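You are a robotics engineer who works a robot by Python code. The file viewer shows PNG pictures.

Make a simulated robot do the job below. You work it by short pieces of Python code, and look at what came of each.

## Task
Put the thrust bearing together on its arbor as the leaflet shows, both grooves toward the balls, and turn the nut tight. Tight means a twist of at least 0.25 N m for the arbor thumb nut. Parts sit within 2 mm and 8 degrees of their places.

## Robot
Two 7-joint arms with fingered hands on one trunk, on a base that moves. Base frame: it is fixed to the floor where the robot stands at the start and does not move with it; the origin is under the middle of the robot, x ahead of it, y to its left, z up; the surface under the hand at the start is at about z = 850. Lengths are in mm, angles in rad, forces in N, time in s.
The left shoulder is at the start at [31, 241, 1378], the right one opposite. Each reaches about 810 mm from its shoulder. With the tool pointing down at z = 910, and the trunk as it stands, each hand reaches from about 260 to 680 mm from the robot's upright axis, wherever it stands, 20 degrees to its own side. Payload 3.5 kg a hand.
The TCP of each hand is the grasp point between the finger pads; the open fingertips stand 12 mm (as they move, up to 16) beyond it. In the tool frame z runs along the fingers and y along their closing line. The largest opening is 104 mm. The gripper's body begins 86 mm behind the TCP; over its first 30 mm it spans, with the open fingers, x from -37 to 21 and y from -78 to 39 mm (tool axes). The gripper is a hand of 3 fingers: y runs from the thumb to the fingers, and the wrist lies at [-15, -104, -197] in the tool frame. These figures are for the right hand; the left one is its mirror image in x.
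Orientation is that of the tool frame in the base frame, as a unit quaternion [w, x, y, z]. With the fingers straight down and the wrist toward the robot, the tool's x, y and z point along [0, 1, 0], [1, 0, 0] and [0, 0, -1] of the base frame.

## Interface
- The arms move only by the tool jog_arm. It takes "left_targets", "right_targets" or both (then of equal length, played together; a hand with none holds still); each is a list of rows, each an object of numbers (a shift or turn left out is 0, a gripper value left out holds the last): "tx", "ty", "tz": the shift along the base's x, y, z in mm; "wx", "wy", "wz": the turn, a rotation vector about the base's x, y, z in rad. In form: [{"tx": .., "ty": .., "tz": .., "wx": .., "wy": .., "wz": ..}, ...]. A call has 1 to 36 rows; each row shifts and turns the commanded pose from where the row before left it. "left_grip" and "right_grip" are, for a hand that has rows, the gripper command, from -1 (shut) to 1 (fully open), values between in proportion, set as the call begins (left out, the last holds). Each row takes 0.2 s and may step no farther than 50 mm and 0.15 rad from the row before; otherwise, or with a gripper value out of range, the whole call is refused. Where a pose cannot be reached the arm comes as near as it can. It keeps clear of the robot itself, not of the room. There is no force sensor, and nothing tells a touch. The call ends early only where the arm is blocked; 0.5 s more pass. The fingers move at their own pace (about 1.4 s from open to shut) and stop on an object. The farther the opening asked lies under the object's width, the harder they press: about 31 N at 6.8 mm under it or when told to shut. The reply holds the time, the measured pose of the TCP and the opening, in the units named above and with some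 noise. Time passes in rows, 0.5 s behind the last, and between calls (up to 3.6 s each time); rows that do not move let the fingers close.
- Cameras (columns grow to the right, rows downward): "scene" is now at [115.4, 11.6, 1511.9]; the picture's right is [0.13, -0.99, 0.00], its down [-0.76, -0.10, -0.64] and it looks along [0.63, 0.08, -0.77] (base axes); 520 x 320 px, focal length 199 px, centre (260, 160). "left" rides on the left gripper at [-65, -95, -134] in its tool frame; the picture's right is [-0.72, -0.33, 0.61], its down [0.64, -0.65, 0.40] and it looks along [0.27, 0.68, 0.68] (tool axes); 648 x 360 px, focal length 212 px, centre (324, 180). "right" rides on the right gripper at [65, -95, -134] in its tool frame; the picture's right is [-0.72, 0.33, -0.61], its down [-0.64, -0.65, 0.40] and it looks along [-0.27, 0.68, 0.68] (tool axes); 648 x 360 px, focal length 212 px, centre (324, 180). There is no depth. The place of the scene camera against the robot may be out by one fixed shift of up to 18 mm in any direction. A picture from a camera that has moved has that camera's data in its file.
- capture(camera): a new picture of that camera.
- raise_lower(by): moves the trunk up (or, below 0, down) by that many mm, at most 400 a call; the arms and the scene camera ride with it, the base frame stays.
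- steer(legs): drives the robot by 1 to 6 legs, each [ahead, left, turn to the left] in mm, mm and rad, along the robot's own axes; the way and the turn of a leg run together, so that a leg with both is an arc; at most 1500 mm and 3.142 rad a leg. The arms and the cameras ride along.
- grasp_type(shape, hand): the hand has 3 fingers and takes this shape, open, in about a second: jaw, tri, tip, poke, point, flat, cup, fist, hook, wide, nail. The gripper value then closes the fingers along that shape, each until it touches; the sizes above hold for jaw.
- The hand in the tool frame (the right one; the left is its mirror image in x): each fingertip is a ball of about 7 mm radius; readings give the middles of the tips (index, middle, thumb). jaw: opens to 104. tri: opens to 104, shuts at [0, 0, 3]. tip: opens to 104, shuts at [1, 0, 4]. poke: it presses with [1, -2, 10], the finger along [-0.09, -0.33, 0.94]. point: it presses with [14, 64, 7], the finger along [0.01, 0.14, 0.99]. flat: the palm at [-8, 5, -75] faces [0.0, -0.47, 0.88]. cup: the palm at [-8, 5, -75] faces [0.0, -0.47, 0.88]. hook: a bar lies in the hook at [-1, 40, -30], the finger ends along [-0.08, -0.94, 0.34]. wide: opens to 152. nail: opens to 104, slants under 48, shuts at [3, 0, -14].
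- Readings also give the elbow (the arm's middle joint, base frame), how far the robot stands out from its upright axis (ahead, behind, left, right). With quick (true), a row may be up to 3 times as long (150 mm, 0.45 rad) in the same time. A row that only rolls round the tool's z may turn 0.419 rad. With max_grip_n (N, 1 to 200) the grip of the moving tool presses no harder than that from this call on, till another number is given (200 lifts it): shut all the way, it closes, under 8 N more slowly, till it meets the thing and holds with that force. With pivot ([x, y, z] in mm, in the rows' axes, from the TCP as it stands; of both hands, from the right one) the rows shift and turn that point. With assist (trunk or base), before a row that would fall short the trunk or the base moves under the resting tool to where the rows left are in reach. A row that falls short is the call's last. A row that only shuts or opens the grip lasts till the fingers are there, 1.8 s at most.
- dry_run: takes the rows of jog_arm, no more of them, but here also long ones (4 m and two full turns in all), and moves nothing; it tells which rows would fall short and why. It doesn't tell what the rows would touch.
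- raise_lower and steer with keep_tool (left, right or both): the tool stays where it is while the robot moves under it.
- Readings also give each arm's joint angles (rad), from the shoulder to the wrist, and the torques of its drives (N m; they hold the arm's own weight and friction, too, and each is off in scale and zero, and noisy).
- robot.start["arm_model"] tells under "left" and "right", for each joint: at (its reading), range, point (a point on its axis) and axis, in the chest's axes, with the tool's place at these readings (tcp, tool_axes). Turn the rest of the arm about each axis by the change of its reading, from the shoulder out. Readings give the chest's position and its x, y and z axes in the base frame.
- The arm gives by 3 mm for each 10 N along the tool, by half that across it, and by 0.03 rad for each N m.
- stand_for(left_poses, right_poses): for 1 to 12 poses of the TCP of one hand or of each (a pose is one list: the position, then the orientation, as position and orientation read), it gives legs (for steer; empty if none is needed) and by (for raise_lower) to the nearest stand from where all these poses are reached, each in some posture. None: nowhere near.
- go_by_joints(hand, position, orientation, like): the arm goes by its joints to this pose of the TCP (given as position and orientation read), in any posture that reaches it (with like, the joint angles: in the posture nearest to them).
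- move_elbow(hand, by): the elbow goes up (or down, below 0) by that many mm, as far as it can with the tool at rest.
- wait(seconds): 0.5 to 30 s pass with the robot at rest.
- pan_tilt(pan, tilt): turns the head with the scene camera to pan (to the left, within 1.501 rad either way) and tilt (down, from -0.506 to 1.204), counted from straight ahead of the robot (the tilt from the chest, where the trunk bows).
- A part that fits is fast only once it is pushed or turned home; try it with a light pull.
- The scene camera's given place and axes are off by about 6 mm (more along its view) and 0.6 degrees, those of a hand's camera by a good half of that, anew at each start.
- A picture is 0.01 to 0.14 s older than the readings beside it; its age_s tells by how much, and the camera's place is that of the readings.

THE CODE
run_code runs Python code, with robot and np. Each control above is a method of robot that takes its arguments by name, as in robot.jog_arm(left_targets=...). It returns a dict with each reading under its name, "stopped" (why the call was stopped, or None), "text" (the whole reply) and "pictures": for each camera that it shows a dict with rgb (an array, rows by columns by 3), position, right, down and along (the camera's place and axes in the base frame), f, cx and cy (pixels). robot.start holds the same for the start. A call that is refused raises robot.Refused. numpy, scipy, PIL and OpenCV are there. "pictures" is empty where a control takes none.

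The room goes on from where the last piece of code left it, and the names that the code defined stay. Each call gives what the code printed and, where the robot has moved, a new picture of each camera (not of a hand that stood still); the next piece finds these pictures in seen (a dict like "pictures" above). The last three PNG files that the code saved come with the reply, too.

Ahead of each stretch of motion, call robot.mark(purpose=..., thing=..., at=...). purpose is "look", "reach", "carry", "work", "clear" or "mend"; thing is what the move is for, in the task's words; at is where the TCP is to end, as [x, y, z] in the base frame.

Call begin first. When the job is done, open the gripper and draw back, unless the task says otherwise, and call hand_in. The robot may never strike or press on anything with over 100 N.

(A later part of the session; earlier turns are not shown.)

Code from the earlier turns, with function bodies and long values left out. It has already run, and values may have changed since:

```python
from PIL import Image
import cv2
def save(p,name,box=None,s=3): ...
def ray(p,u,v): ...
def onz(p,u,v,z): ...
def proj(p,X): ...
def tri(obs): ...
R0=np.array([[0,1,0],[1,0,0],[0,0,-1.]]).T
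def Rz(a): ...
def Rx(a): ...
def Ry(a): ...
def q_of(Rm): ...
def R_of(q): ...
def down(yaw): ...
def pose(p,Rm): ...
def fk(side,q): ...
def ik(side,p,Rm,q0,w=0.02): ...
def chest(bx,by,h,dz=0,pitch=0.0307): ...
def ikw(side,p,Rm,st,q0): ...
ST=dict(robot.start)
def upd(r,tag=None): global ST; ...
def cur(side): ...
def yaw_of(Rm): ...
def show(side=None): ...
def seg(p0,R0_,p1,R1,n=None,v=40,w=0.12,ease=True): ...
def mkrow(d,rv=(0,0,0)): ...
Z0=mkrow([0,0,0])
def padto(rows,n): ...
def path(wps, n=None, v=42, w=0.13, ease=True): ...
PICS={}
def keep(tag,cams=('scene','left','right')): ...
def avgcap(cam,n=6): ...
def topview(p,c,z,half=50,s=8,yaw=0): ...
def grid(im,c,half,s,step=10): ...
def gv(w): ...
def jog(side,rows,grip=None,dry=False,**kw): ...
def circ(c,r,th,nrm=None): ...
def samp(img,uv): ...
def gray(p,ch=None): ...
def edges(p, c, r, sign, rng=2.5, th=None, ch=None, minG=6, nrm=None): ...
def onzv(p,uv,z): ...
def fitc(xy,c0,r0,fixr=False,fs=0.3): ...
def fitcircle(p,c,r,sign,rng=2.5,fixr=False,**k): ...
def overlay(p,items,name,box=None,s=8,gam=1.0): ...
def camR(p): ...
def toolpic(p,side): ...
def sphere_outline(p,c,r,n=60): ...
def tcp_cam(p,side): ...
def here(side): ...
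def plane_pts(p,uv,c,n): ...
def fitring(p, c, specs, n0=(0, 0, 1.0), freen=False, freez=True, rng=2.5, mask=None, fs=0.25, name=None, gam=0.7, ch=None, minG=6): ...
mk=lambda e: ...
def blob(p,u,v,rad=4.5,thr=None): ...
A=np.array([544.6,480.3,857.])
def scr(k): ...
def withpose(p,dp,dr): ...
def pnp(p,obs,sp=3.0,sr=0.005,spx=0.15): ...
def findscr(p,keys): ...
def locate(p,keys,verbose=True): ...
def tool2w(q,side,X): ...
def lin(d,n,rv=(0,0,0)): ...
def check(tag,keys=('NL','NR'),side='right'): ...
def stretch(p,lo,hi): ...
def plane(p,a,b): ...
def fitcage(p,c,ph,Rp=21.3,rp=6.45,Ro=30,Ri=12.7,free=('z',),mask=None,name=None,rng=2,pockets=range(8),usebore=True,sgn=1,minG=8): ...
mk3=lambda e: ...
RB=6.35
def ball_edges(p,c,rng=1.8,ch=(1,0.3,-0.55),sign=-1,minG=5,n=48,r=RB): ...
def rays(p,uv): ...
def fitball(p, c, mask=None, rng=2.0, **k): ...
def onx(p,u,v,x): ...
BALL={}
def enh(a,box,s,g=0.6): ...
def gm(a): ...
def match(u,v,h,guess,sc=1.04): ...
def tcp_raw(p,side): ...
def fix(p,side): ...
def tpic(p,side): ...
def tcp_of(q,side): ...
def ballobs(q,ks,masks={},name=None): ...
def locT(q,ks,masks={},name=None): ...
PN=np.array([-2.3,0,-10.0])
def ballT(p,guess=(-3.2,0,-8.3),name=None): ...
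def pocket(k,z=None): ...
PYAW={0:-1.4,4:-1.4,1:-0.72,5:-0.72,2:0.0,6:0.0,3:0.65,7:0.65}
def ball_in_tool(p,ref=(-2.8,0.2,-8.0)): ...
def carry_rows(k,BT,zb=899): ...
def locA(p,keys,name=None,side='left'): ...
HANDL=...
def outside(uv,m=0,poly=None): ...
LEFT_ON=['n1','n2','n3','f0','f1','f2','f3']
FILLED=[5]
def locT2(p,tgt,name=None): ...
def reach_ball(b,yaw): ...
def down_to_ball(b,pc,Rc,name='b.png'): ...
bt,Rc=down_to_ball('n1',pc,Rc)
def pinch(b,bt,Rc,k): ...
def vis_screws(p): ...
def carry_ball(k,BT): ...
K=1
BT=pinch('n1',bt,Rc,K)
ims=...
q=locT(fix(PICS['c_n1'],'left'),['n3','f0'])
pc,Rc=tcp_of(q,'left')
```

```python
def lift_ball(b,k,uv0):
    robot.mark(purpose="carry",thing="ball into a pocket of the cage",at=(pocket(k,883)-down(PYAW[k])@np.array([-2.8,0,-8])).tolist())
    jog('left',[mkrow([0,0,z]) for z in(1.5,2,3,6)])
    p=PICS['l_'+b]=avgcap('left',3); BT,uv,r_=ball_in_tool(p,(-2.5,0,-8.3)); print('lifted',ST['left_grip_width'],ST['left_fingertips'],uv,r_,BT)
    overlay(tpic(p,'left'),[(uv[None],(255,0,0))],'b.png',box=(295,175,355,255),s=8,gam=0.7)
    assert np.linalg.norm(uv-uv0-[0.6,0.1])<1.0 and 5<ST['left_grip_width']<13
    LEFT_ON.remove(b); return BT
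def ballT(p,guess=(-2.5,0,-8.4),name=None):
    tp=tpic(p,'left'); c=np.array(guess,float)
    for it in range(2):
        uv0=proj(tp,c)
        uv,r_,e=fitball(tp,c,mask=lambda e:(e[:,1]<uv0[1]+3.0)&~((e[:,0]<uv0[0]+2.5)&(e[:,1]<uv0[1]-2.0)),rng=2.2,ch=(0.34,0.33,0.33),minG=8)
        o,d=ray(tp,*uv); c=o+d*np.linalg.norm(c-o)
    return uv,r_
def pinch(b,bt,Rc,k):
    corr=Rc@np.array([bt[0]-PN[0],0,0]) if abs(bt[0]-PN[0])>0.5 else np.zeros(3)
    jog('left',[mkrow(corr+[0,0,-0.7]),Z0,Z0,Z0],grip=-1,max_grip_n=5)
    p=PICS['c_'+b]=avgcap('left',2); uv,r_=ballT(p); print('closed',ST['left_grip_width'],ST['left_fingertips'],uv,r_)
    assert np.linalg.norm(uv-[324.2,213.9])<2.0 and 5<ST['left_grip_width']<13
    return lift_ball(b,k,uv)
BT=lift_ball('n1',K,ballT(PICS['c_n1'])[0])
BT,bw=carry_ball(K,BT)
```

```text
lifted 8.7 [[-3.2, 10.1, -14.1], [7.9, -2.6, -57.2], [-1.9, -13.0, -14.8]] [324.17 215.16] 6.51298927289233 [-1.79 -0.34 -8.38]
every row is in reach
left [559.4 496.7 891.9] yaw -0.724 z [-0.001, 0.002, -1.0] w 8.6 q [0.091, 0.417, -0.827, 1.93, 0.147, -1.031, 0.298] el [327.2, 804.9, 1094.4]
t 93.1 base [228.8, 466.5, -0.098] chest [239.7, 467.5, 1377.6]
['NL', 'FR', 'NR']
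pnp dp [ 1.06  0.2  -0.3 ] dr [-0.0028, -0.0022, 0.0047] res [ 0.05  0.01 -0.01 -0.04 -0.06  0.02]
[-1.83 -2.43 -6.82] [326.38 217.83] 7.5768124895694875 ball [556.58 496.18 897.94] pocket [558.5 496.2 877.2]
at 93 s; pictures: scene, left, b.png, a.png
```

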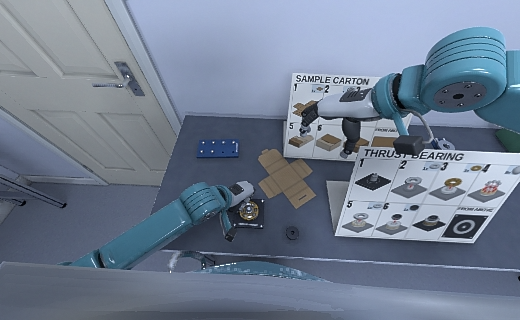

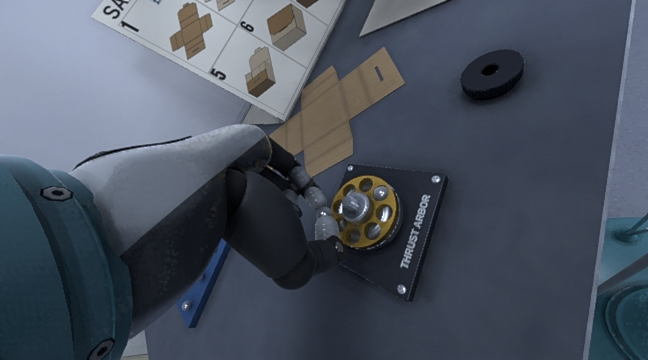

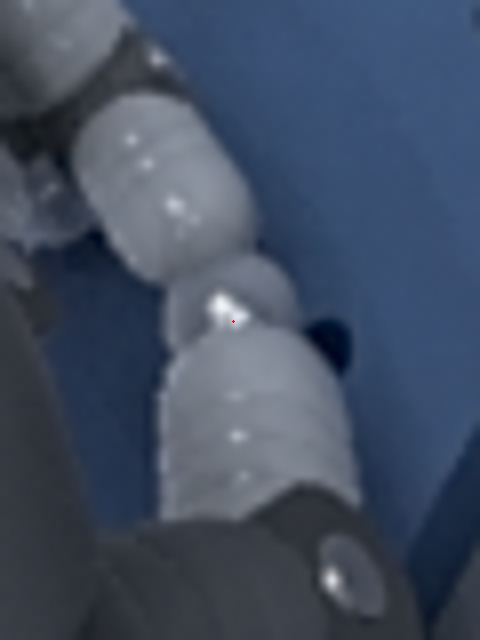

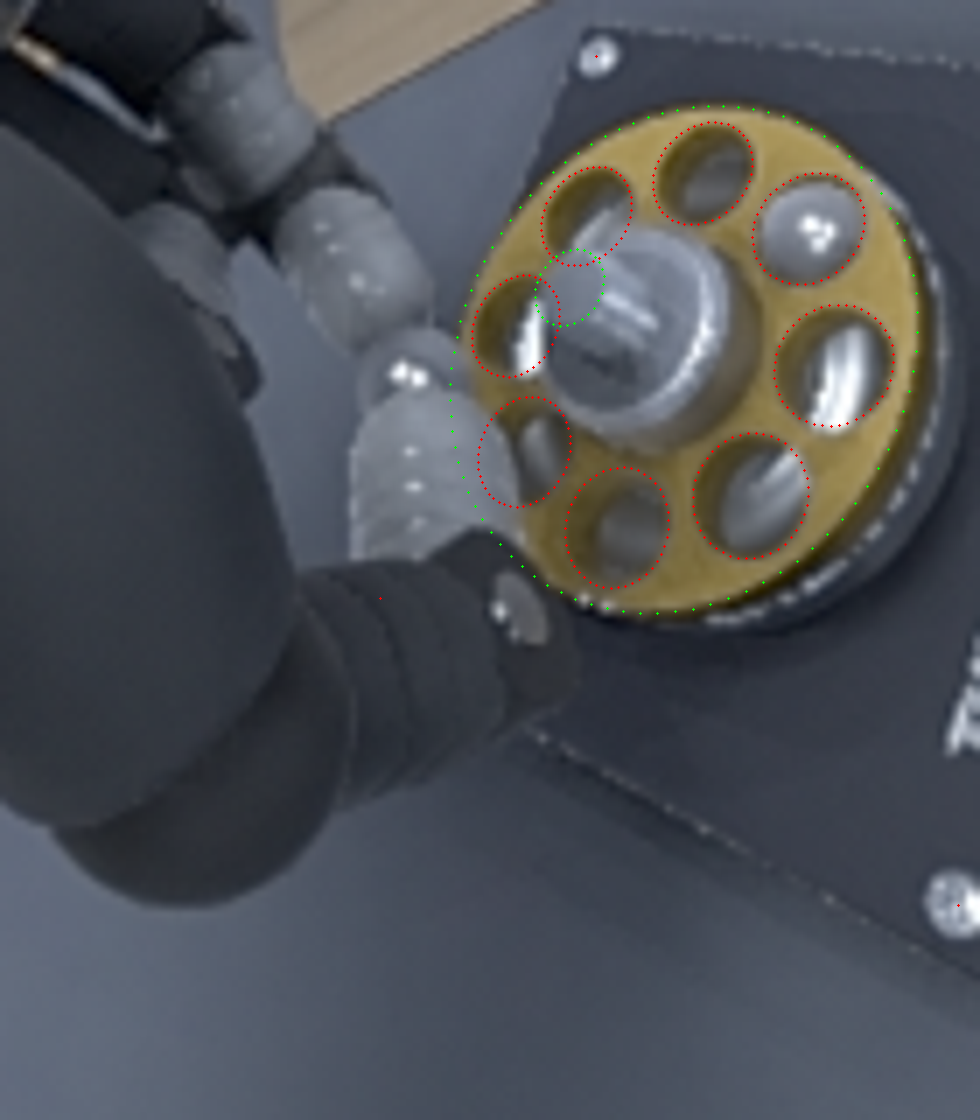

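```python
def upd_BT(p,BT):
    B2_,uv,r_=ball_in_tool(p,BT); uv0=proj(tpic(p,'left'),BT)
    ok=abs(r_-6.43)<0.25 and np.linalg.norm(uv-uv0)<1.2
    print('ball fit',uv,uv0,round(r_,2),'used' if ok else 'kept'); return B2_ if ok else BT
def carry_ball(k,BT):
    rows=carry_rows(k,BT); t=jog('left',rows,dry=True); assert 'every row' in t
    jog('left',rows); show('left')
    p=PICS['k%d'%k]=avgcap('left',3); ks=vis_screws(p); print(ks); q=locA(p,ks,'a.png')
    BT=upd_BT(p,BT); pc,Rc=tcp_of(q,'left'); bw=pc+Rc@BT; print(BT,'ball',bw,'pocket',pocket(k)); return BT,bw
def set_ball(k,BT,bw,name='c.png'):
    nb=((k+1)%8 in FILLED) or ((k-1)%8 in FILLED)
    ztcp=877.2 if nb else 874.6       # nails' undersides are 3.5 mm above the TCP
    zb=ztcp-BT[2]
    d=pocket(k,zb)-bw
    jog('left',path([(np.zeros(3),R0),(d*[1,1,0.5],R0),(d,R0)],n=3)); show('left'); print(ST['left_joint torques'])
    p=PICS['m%d'%k]=avgcap('left',3); q=locA(p,vis_screws(p),'b.png'); pc,Rc=tcp_of(q,'left'); bw=pc+Rc@BT
    e=pocket(k)-bw; print('ball',bw,'err',e[:2])
    assert np.linalg.norm(e[:2])<2.5 and 5<ST['left_grip_width']<13
    if np.linalg.norm(e[:2])>1.1: jog('left',[mkrow([e[0],e[1],0])])
    robot.mark(purpose="clear",thing="ball in its pocket",at=(pc+[0,0,35]).tolist())
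    jog('left',[Z0,Z0,Z0,mkrow([0,0,7]),mkrow([0,0,14]),mkrow([1,0,14])],grip=gv(23))
    FILLED.append(k)
    p=PICS['o%d'%k]=avgcap('left',3); q=locA(p,vis_screws(p),name)
BT=ball_in_tool(PICS['l_n1'],(-2.5,0,-8.3))[0]
q=locA(PICS['k1'],['NL','FR','NR']); pc,Rc=tcp_of(q,'left'); bw=pc+Rc@BT; print(bw)
set_ball(K,BT,bw)
```

```text
pnp dp [ 1.06  0.2  -0.3 ] dr [-0.0028, -0.0022, 0.0047] res [ 0.05  0.01 -0.01 -0.04 -0.06  0.02]
[558.17 494.84 899.51]
left [560.5 496.6 874.2] yaw -0.724 z [-0.001, 0.002, -1.0] w 8.6 q [0.086, 0.412, -0.831, 1.871, 0.14, -0.972, 0.291] el [326.0, 799.4, 1094.2]
t 94.2 base [228.8, 466.5, -0.098] chest [239.7, 467.4, 1377.6]
[5.12, 0.01, 1.81, 5.33, -0.13, 0.79, 0.04]
pnp dp [ 1.31 -0.74  0.01] dr [-0.0013, -0.0026, 0.0063] res [ 0.02 -0.03 -0.07  0.04  0.03  0.  ]
ball [558.94 496.57 882.46] err [-0.44 -0.37]
pnp dp [-1.07 -0.49  0.23] dr [-0.0029, -0.0021, 0.0064] res [ 0.06 -0.01 -0.05 -0.02 -0.03  0.02]
at 97 s; pictures: scene, left, b.png, c.png
```

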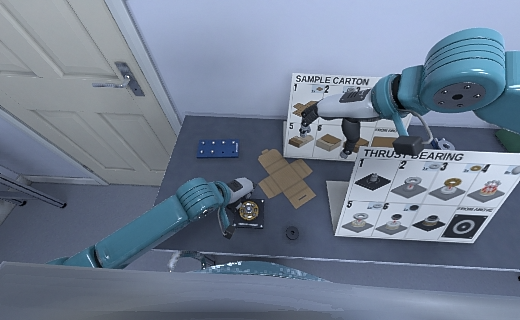

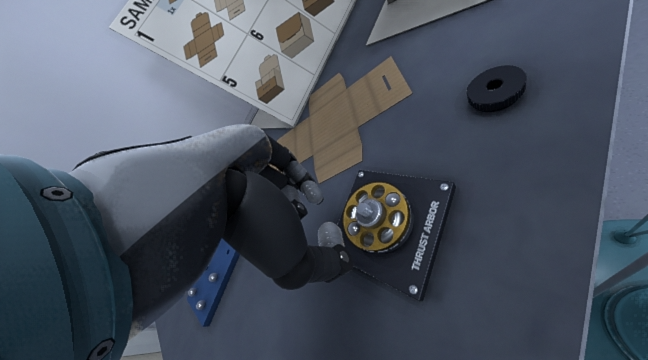

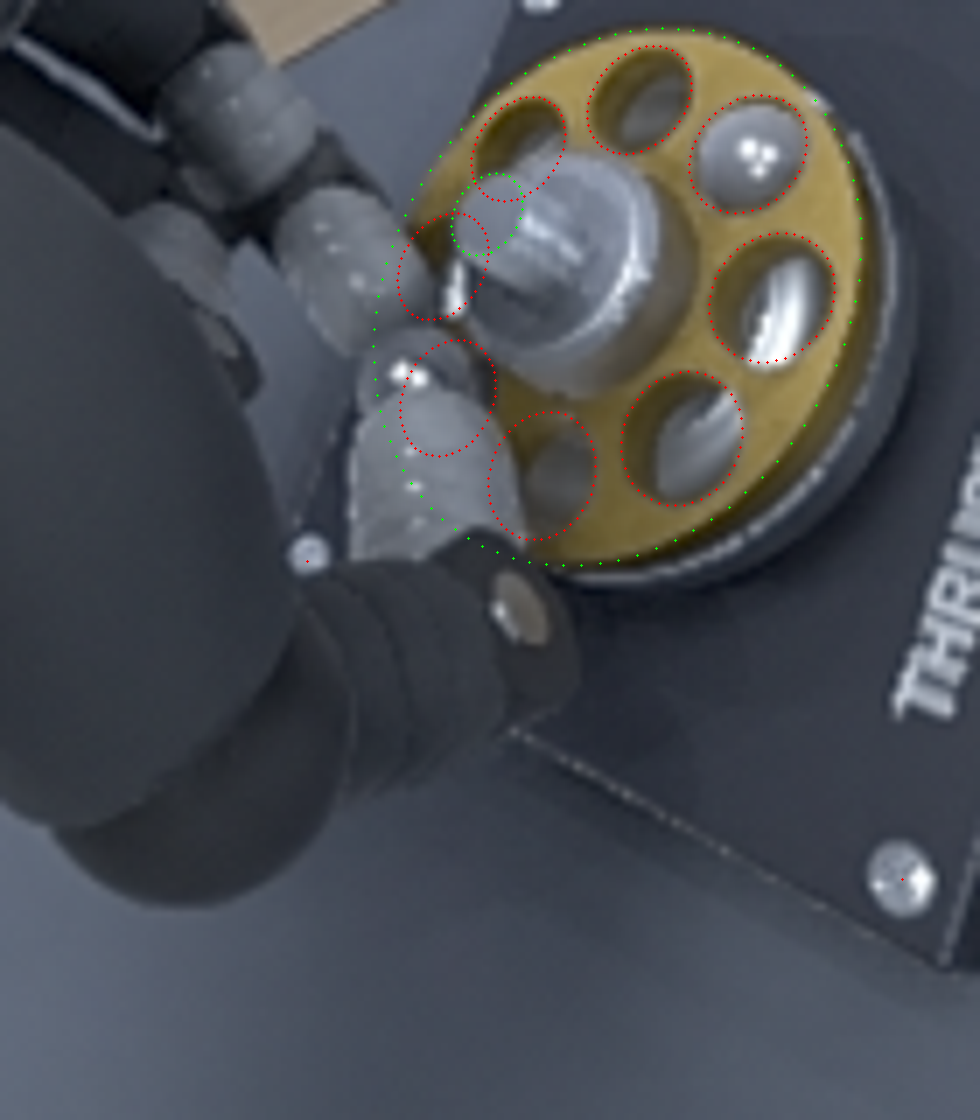

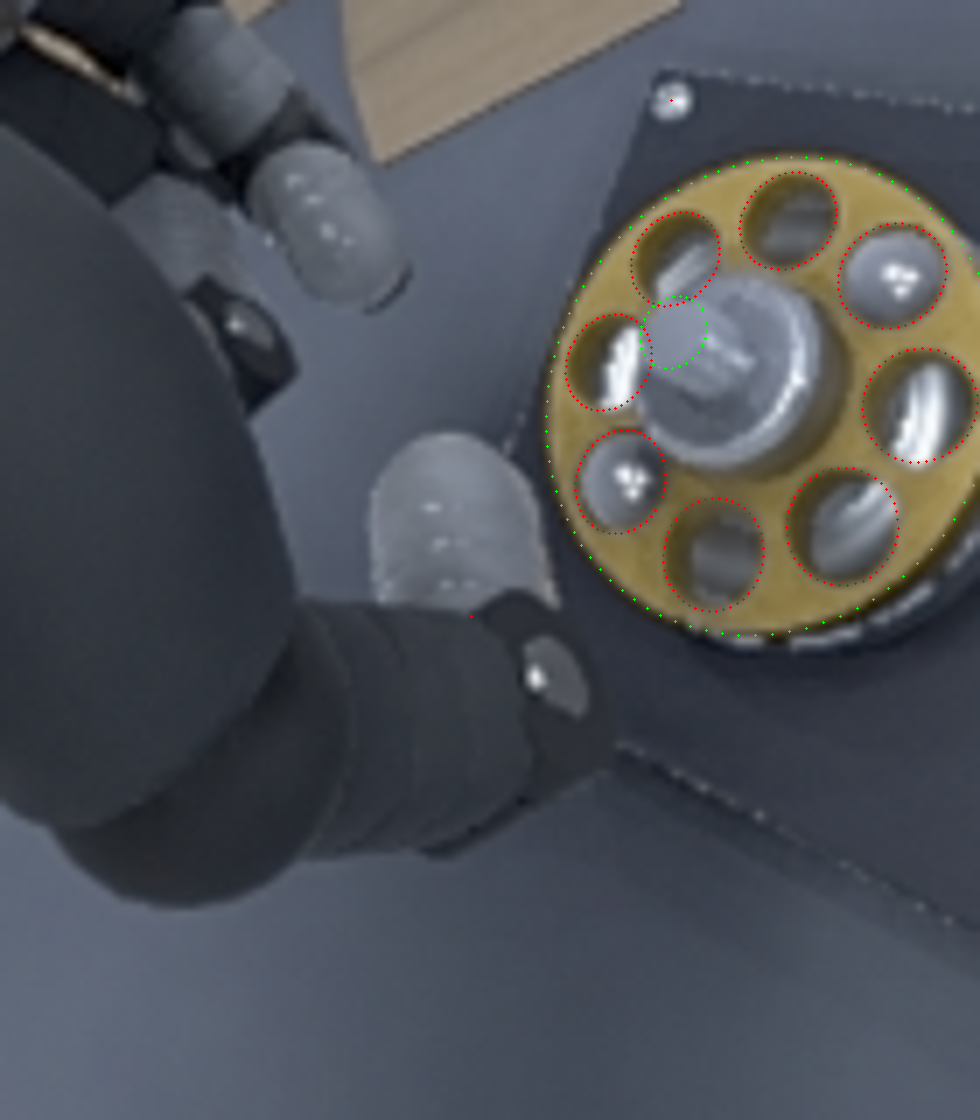

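```python
PYAW[3]=PYAW[7]=0.7
PN=np.array([-2.45,0,-10.0])
def fetch(b,yaw,k):
    pc,Rc=reach_ball(b,yaw)
    bt,Rc=down_to_ball(b,pc,Rc,None)
    assert abs(bt[0]-PN[0])<1.5 and abs(bt[1])<2 and -10.3<bt[2]<-8.0
    BT=pinch(b,bt,Rc,k)
    return carry_ball(k,BT)
K=3
BT,bw=fetch('n2',-0.5,K)
```

```text
every row is in reach
left [788.  624.  871.4] yaw -0.499 z [-0.006, -0.001, -1.0] w 23.1 q [0.565, 0.401, -0.681, 1.108, 0.681, -0.74, -0.072] el [455.0, 788.3, 1140.9]
t 98.9 base [228.8, 466.5, -0.098] chest [239.1, 466.5, 1376.7]
pnp dp [0.8  0.73 0.41] dr [0.0007, -0.0011, 0.0001] res [-0.02  0.04 -0.05  0.06  0.07 -0.11]
[787.19 625.67 870.69] ball in tool [-3.24  0.27  8.79]
left [787.6 625.4 852.7] yaw -0.499 z [-0.002, -0.001, -1.0] w 23.2 q [0.569, 0.374, -0.688, 1.023, 0.698, -0.679, -0.113] el [457.7, 780.9, 1143.5]
t 99.8 base [228.8, 466.5, -0.098] chest [238.8, 466.6, 1376.7]
[[-2.1, 19.1, -14.7], [9.0, -4.2, -46.9], [-1.5, -18.6, -14.8]] [10.46, 1.76, 2.48, 4.39, 0.08, 0.49, 0.05]
pnp dp [-0.11  0.2   0.8 ] dr [-0.0001, -0.0006, -0.0012] res [-0.03  0.05 -0.04  0.03  0.07 -0.09]
[787.37 625.8  852.9 ] ball in tool [-3.44  0.13 -9.  ] [325.02 213.14]
closed 10.7 [[-4.5, 9.7, -15.1], [9.8, -3.7, -48.4], [-2.2, -15.3, -15.8]] [323.17 215.85] 6.39937780651166
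Traceback (most recent call last):
  File "code71", line 11, in <module>
    BT,bw=fetch('n2',-0.5,K)
          ~~~~~^^^^^^^^^^^^^
  File "code71", line 8, in fetch
    BT=pinch(b,bt,Rc,k)
  File "code69", line 20, in pinch
    assert np.linalg.norm(uv-[324.2,213.9])<2.0 and 5<ST['left_grip_width']<13
           ^^^^^^^^^^^^^^^^^^^^^^^^^^^^^^^^^^^^^^^^^^^^^^^^^^^^^^^^^^^^^^^^^^^
AssertionError
at 101 s; pictures: scene, left, a.png
```

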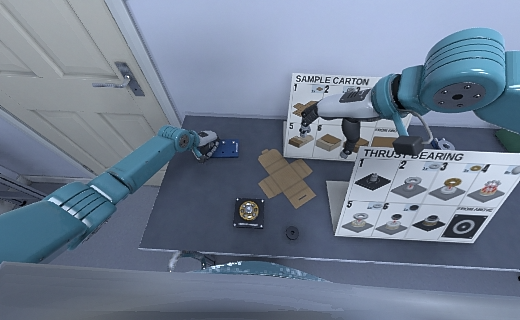

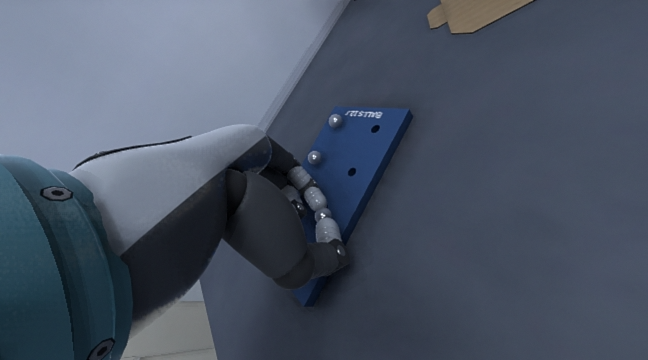

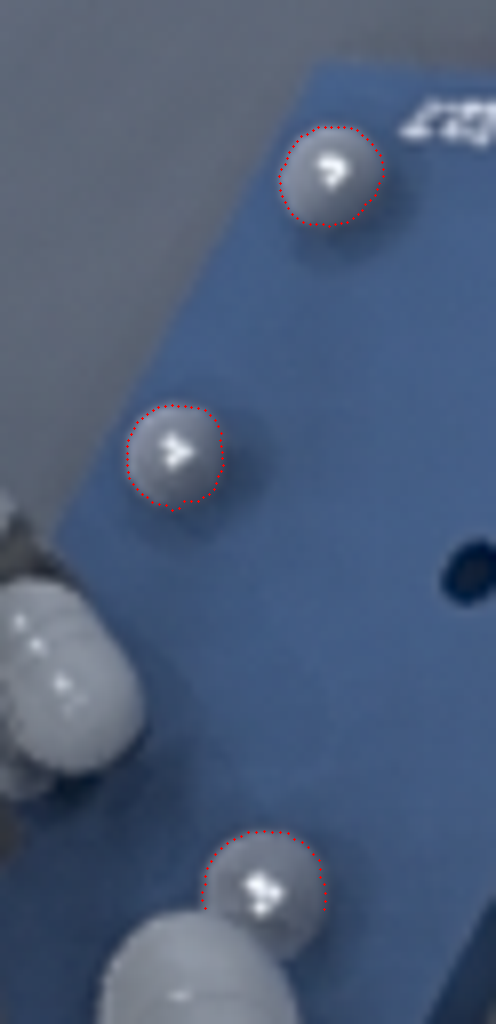

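```python
ims=[overlay(tpic(PICS[t],'left'),[(np.zeros((1,2)),(0,0,0))],None,box=(300,185,350,245),s=13,gam=0.7) for t in('e8','c_n1','c_n2')]
Image.fromarray(np.hstack(ims)).save('a.png')
q=locT(fix(PICS['c_n2'],'left'),['f1','f0']); pc,Rc=tcp_of(q,'left'); print(pc,Rc.T@(BALL['n2']-pc),proj(q,BALL['n2']),ST['left_joint torques'])
```

```text
pnp dp [0.15 0.52 0.14] dr [-0.0004, -0.0002, 0.0011] res [ 0.03  0.02 -0.03 -0.02]
[787.29 623.88 852.17] [-1.73 -0.7  -9.73] [323.17 215.05] [9.36, 1.73, 2.02, 3.16, 0.01, 0.24, -0.02]
at 101 s; pictures: a.png
```

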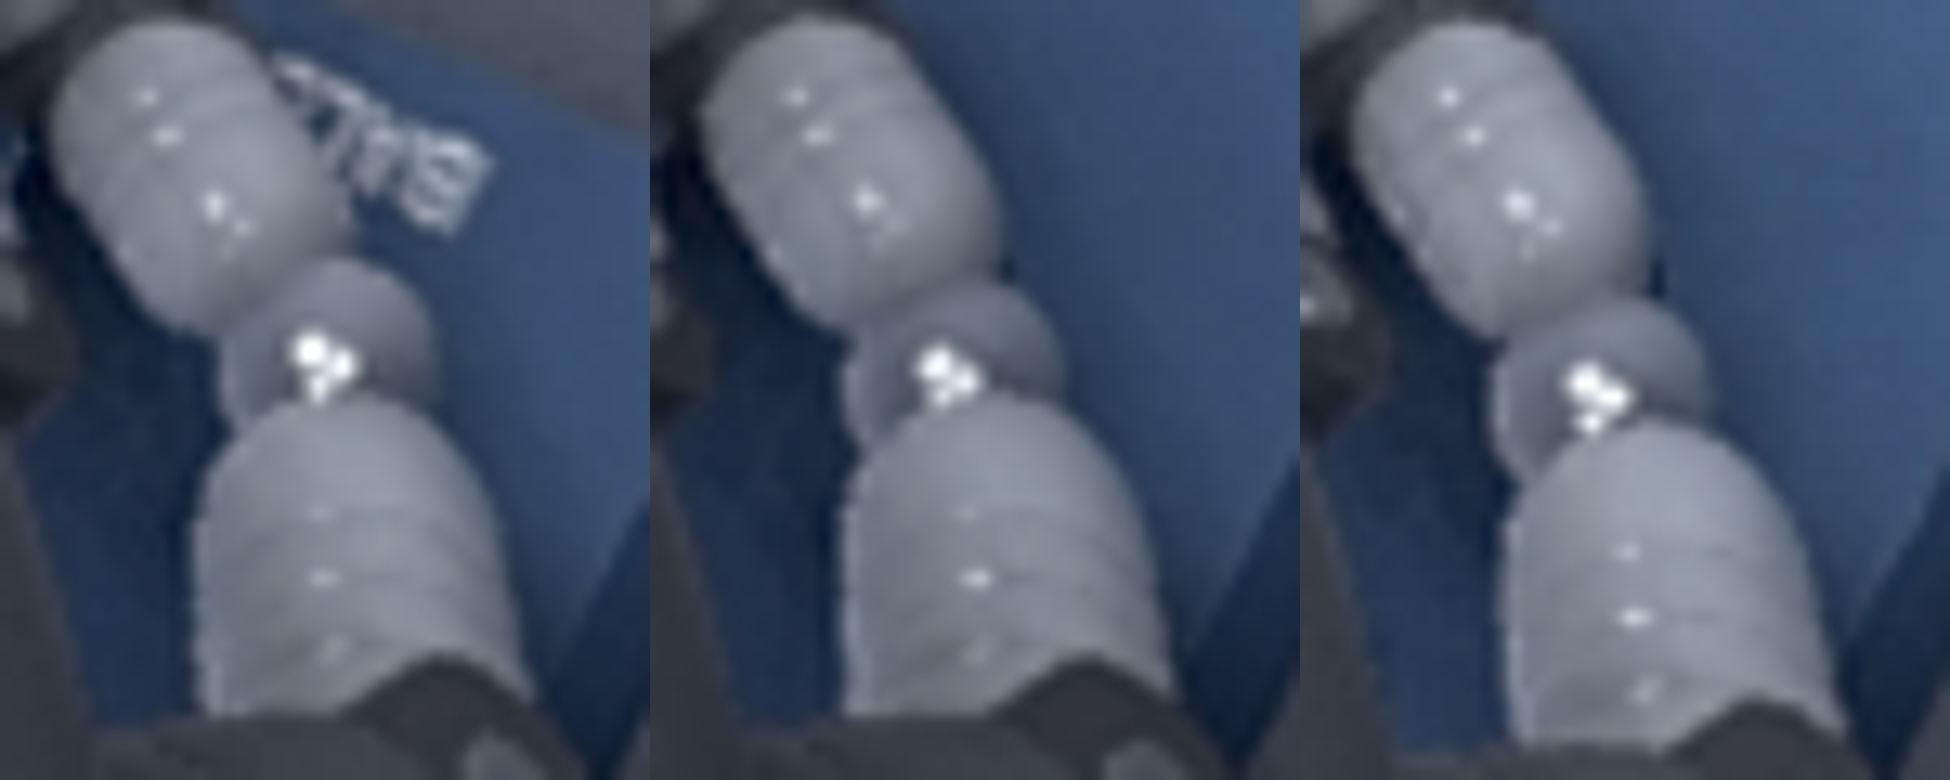

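```python
def lift_ball(b,k,uv0):
    robot.mark(purpose="carry",thing="ball into a pocket of the cage",at=(pocket(k,883)-down(PYAW[k])@np.array([-2.8,0,-8])).tolist())
    jog('left',[mkrow([0,0,z]) for z in(0.7,0.7,0.5,1.2,3,6)])
    p=PICS['l_'+b]=avgcap('left',3); BT,uv,r_=ball_in_tool(p,(-2.5,0,-8.3)); print('lifted',ST['left_grip_width'],ST['left_fingertips'],uv,r_,BT)
    overlay(tpic(p,'left'),[(uv[None],(255,0,0))],'b.png',box=(295,175,355,255),s=8,gam=0.7)
    assert np.linalg.norm(uv-[325,214.3])<2.0 and 6<ST['left_grip_width']<13 and abs(r_-6.43)<0.3
    LEFT_ON.remove(b); return BT
def pinch(b,bt,Rc,k):
    corr=Rc@np.array([0.7*(bt[0]-PN[0]),0,0]) if abs(bt[0]-PN[0])>0.8 else np.zeros(3)
    jog('left',[mkrow(corr+[0,0,-0.4]),Z0,Z0,Z0],grip=-1,max_grip_n=5)
    p=PICS['c_'+b]=avgcap('left',2); uv,r_=ballT(p); print('closed',ST['left_grip_width'],ST['left_fingertips'],uv,r_)
    assert np.linalg.norm(uv-[324.2,214.3])<2.3 and 5<ST['left_grip_width']<13
    return lift_ball(b,k,uv)
PN=np.array([-2.7,0,-10.0])
BT=lift_ball('n2',K,None)
BT,bw=carry_ball(K,BT)
```

```text
lifted 8.3 [[-4.2, 10.3, -13.8], [9.6, -3.4, -55.9], [-3.4, -13.4, -15.1]] [323.39 215.1 ] 6.466878956844386 [-1.4  -0.12 -8.76]
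every row is in reach
left [528.7 496.3 889.5] yaw 0.697 z [0.003, 0.001, -1.0] w 7.9 q [0.003, -0.009, -0.913, 1.728, -0.682, -1.766, 1.585] el [288.7, 676.0, 1079.1]
t 106.3 base [228.8, 466.5, -0.098] chest [239.9, 465.3, 1376.9]
['FL', 'FR', 'NR']
pnp dp [ 2.96  0.11 -0.62] dr [-0.0021, -0.0019, 0.0061] res [ 0.    0.05 -0.02 -0.04  0.02 -0.  ]
ball fit [324.39 215.71] [323.39 215.1 ] 6.52 used
[-1.67 -0.72 -8.17] ball [530.43 494.81 897.89] pocket [528.5 494.4 877.2]
at 106 s; pictures: scene, left, b.png, a.png
```

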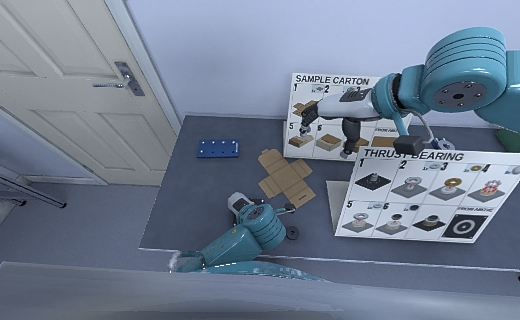

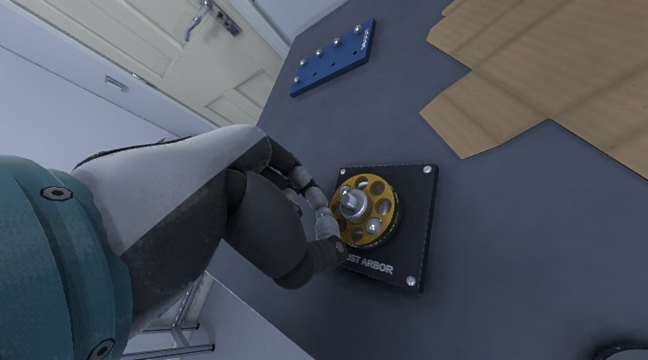

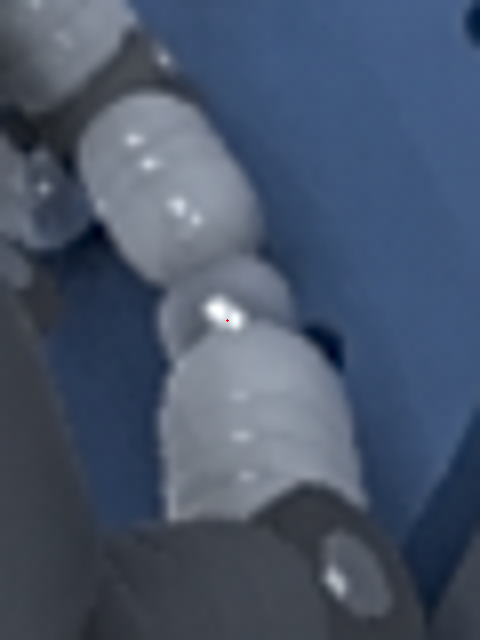

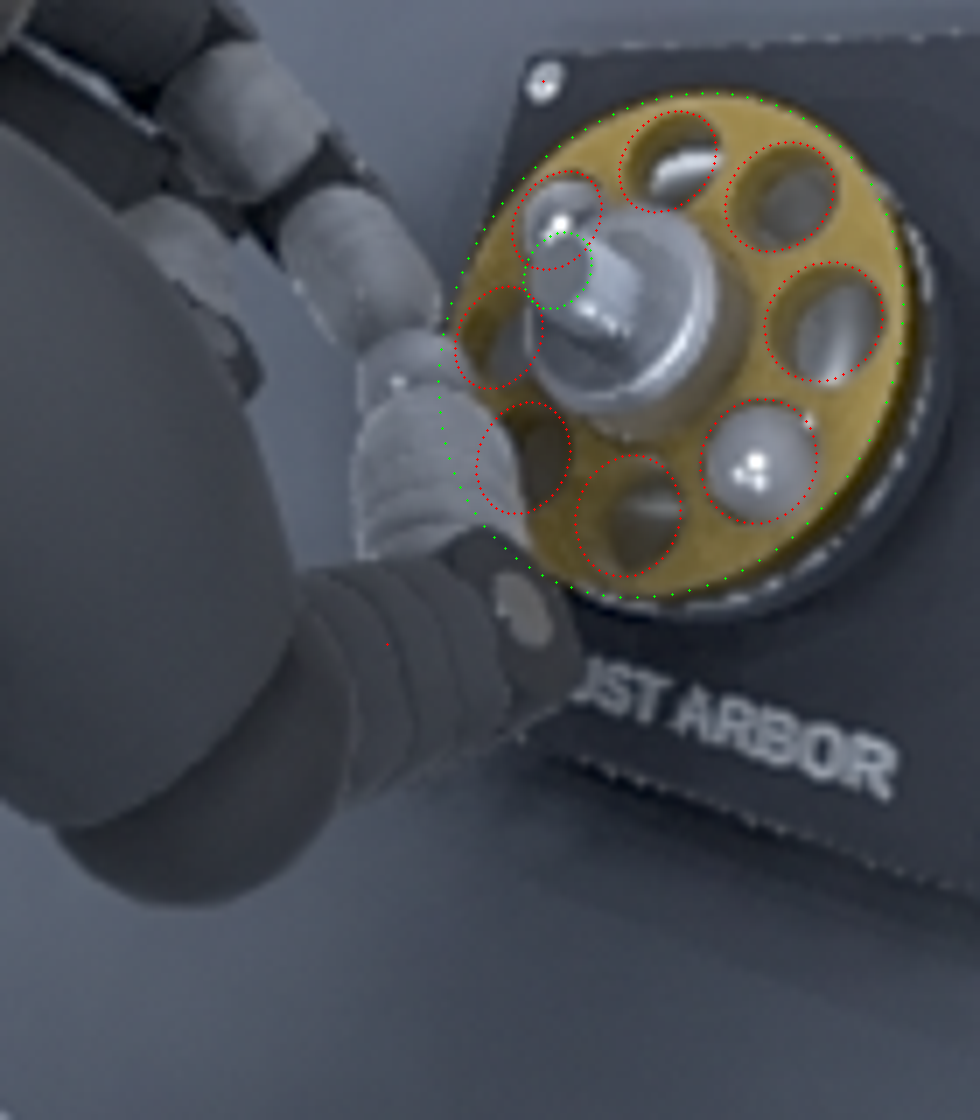

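```python
set_ball(K,BT,bw)
```

```text
left [527.7 496.3 875.1] yaw 0.697 z [0.002, -0.001, -1.0] w 7.9 q [-0.002, -0.012, -0.911, 1.679, -0.682, -1.724, 1.614] el [284.1, 679.2, 1076.7]
t 107.2 base [228.8, 466.5, -0.098] chest [240.1, 465.4, 1376.9]
[3.53, -4.43, -0.08, 5.34, -0.53, 0.22, 0.07]
pnp dp [ 1.47 -1.16  1.05] dr [-0.0054, -0.001, 0.0074] res [ 0.03  0.09 -0.03 -0.08  0.01  0.01]
ball [528.57 494.03 882.93] err [-0.07  0.37]
pnp dp [ 2.68 -1.2   0.05] dr [-0.0018, -0.0025, 0.0068] res [-0.01  0.04 -0.03 -0.03  0.03 -0.  ]
at 110 s; pictures: scene, left, b.png, c.png
```

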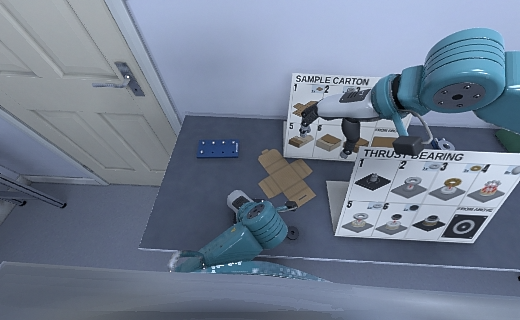

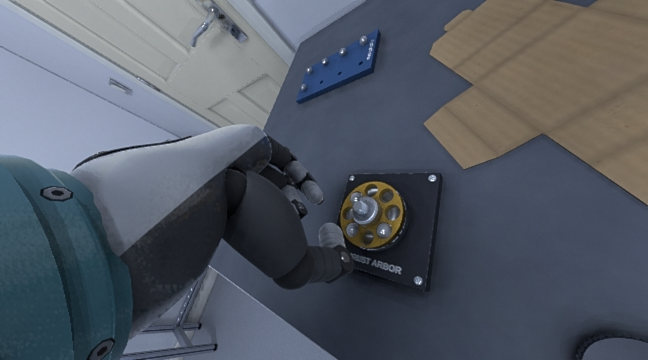

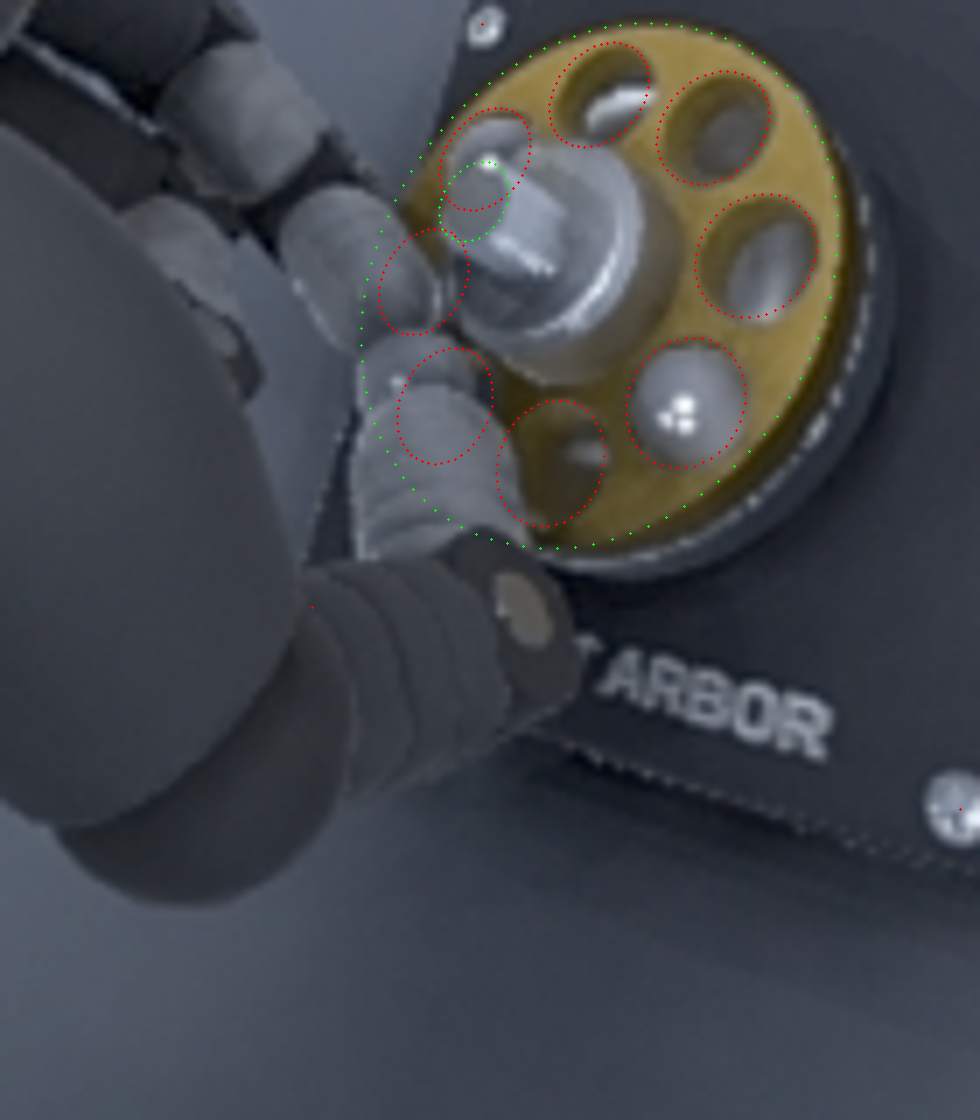

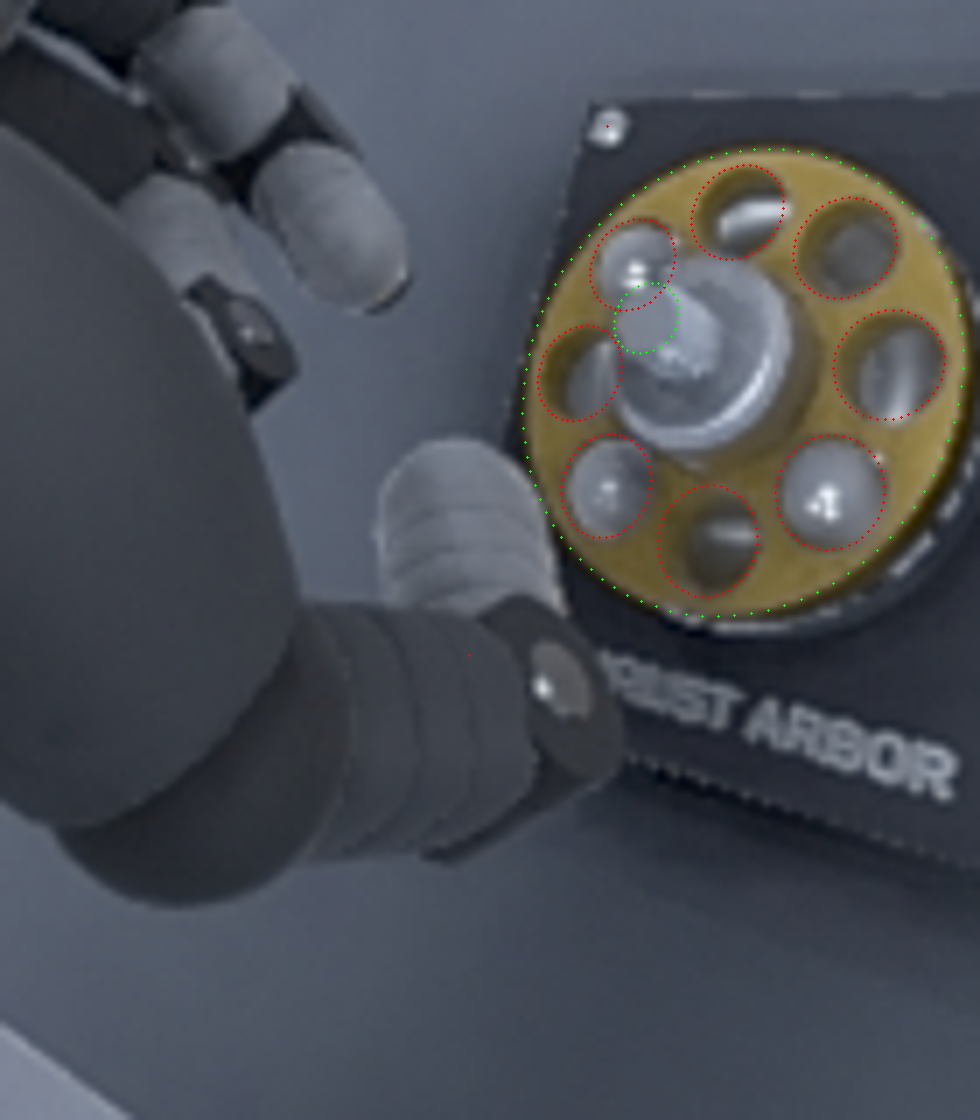

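```python
K=7
BT,bw=fetch('n3',-0.5,K)
```

```text
every row is in reach
left [787.4 665.2 870.4] yaw -0.500 z [-0.003, 0.001, -1.0] w 23.3 q [0.635, 0.55, -0.88, 1.105, 0.871, -0.637, -0.051] el [463.4, 823.4, 1166.3]
t 112.8 base [228.8, 466.5, -0.098] chest [240.3, 465.6, 1377.7]
pnp dp [ 0.91  0.12 -0.34] dr [0.0005, -0.0007, 0.0013] res [ 0.01  0.01 -0.08  0.02  0.11  0.03 -0.05 -0.06]
[787.37 666.13 870.48] ball in tool [-3.52  0.78  8.57]
left [789.4 664.4 854. ] yaw -0.500 z [-0.002, 0.003, -1.0] w 23.3 q [0.639, 0.51, -0.888, 1.011, 0.904, -0.586, -0.112] el [467.0, 815.3, 1161.7]
t 113.6 base [228.8, 466.5, -0.098] chest [240.3, 465.4, 1377.7]
[[-3.5, 17.7, -14.6], [8.5, -3.7, -47.0], [-2.4, -20.6, -15.2]] [10.93, 2.69, 3.26, 2.88, 0.03, 0.69, -0.01]
pnp dp [-0.09 -0.17 -0.16] dr [-0.0005, -0.0002, 0.0005] res [ 0.01  0.01 -0.1  -0.06  0.19  0.13 -0.1  -0.08]
[788.59 665.3  852.95] ball in tool [-3.33 -0.72 -8.96] [325.34 214.1 ]
closed 10.2 [[-4.5, 9.5, -14.7], [8.8, -3.7, -49.5], [-2.0, -13.9, -16.0]] [324.41 213.91] 6.479208047264482
lifted 8.0 [[-3.4, 10.4, -14.7], [8.8, -2.8, -57.1], [-1.7, -13.0, -15.4]] [325.29 214.09] 6.473288817822734 [-2.88 -0.02 -8.1 ]
every row is in reach
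left [559.4 467.6 893.5] yaw 0.702 z [0.002, 0.004, -1.0] w 9.1 q [0.215, -0.035, -1.03, 1.571, -0.508, -1.831, 1.709] el [348.1, 656.9, 1087.2]
t 120.2 base [228.8, 466.5, -0.098] chest [238.8, 465.2, 1377.8]
['FR', 'NR']
pnp dp [ 2.87 -0.82  0.18] dr [-0.0006, -0.0042, 0.005] res [-0.05 -0.02  0.05  0.01]
ball fit [326.38 214.98] [325.29 214.09] 6.53 kept
[-2.88 -0.02 -8.1 ] ball [562.44 464.52 900.74] pocket [560.3 466.2 877.2]
at 120 s; pictures: scene, left, b.png, a.png
```

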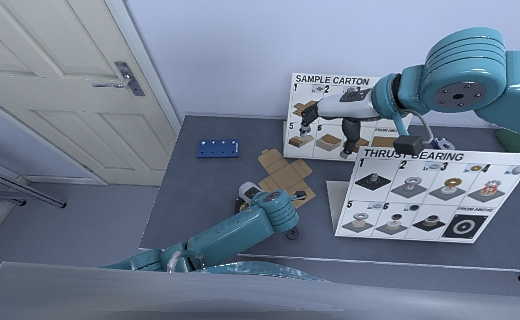

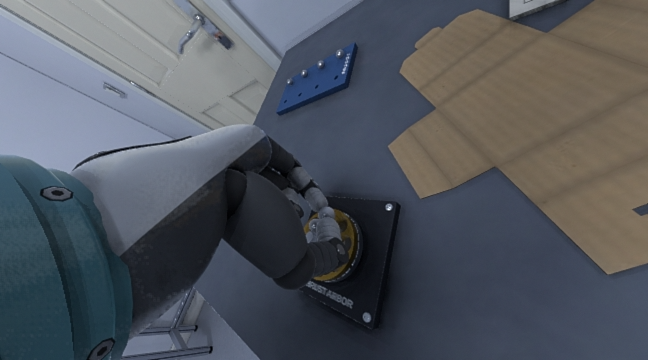

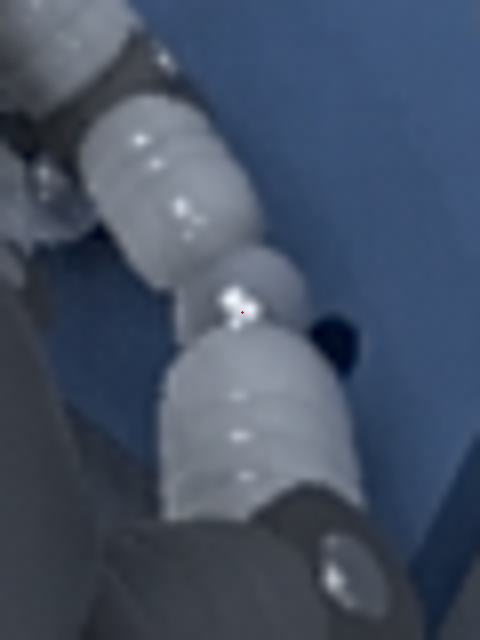

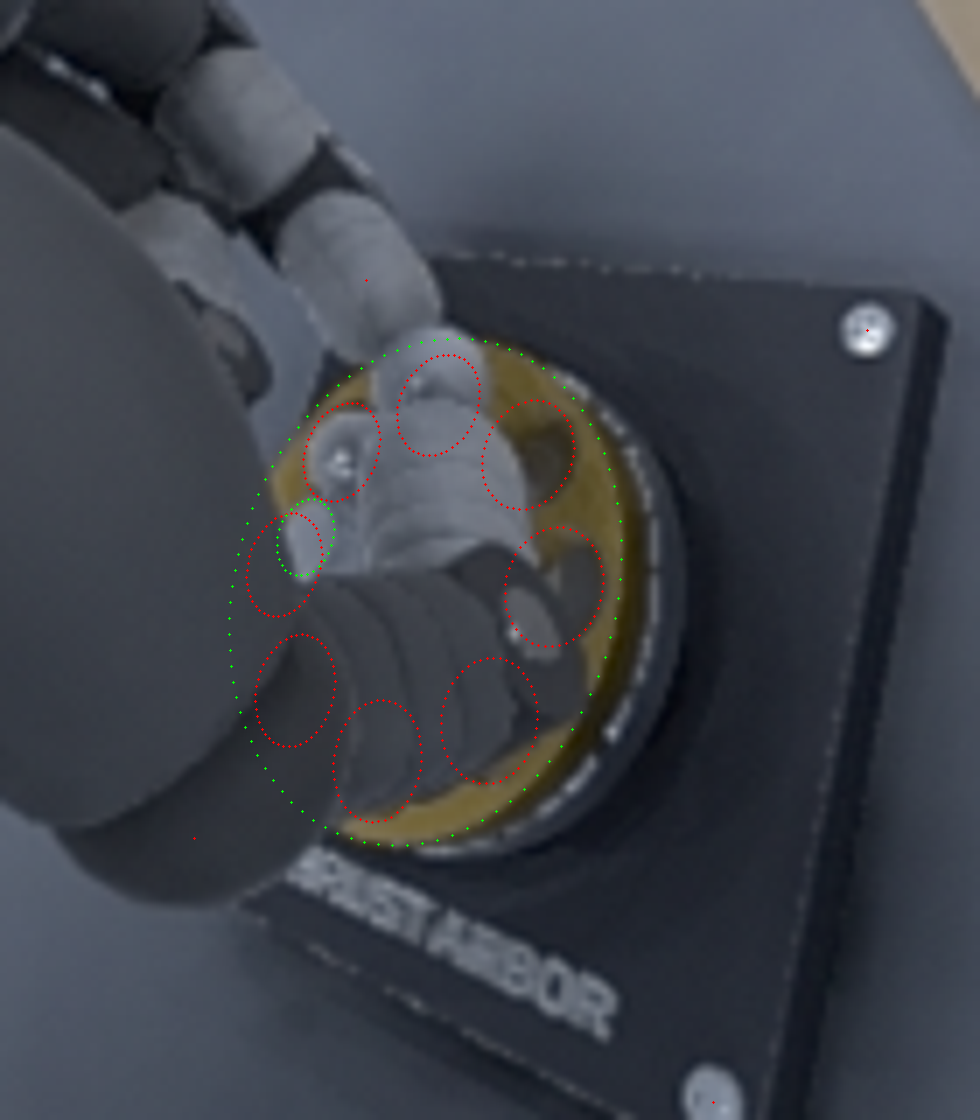

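```python
BT=ball_in_tool(PICS['k7'],BT)[0]; q=locA(PICS['k7'],['FR','NR']); pc,Rc=tcp_of(q,'left'); bw=pc+Rc@BT; print(BT,bw)
def upd_BT(p,BT):
    B2_,uv,r_=ball_in_tool(p,BT); uv0=proj(tpic(p,'left'),BT)
    ok=abs(r_-6.43)<0.25 and np.linalg.norm(uv-uv0)<2.0
    print('ball fit',uv,uv0,round(r_,2),'used' if ok else 'kept'); return B2_ if ok else BT
set_ball(K,BT,bw)
```

```text
pnp dp [ 2.87 -0.82  0.18] dr [-0.0006, -0.0042, 0.005] res [-0.05 -0.02  0.05  0.01]
[-3.09 -0.81 -7.4 ] [561.98 463.85 900.05]
left [558.1 470.  874.9] yaw 0.702 z [0.001, 0.002, -1.0] w 9.1 q [0.201, -0.031, -1.026, 1.518, -0.511, -1.775, 1.737] el [344.8, 663.1, 1081.6]
t 121.2 base [228.8, 466.5, -0.098] chest [238.8, 465.2, 1377.8]
[5.45, -4.9, 0.6, 5.29, -0.57, 0.08, 0.06]
pnp dp [ 2.42 -1.69  0.61] dr [-0.0008, -0.0045, 0.0058] res [-0.06 -0.02  0.05  0.01]
ball [560.3  466.11 881.83] err [-0.   0.1]
pnp dp [ 2.63 -0.63 -0.16] dr [-0.0005, -0.0034, 0.0043] res [-0.05 -0.01  0.04  0.  ]
at 124 s; pictures: scene, left, b.png, c.png
```

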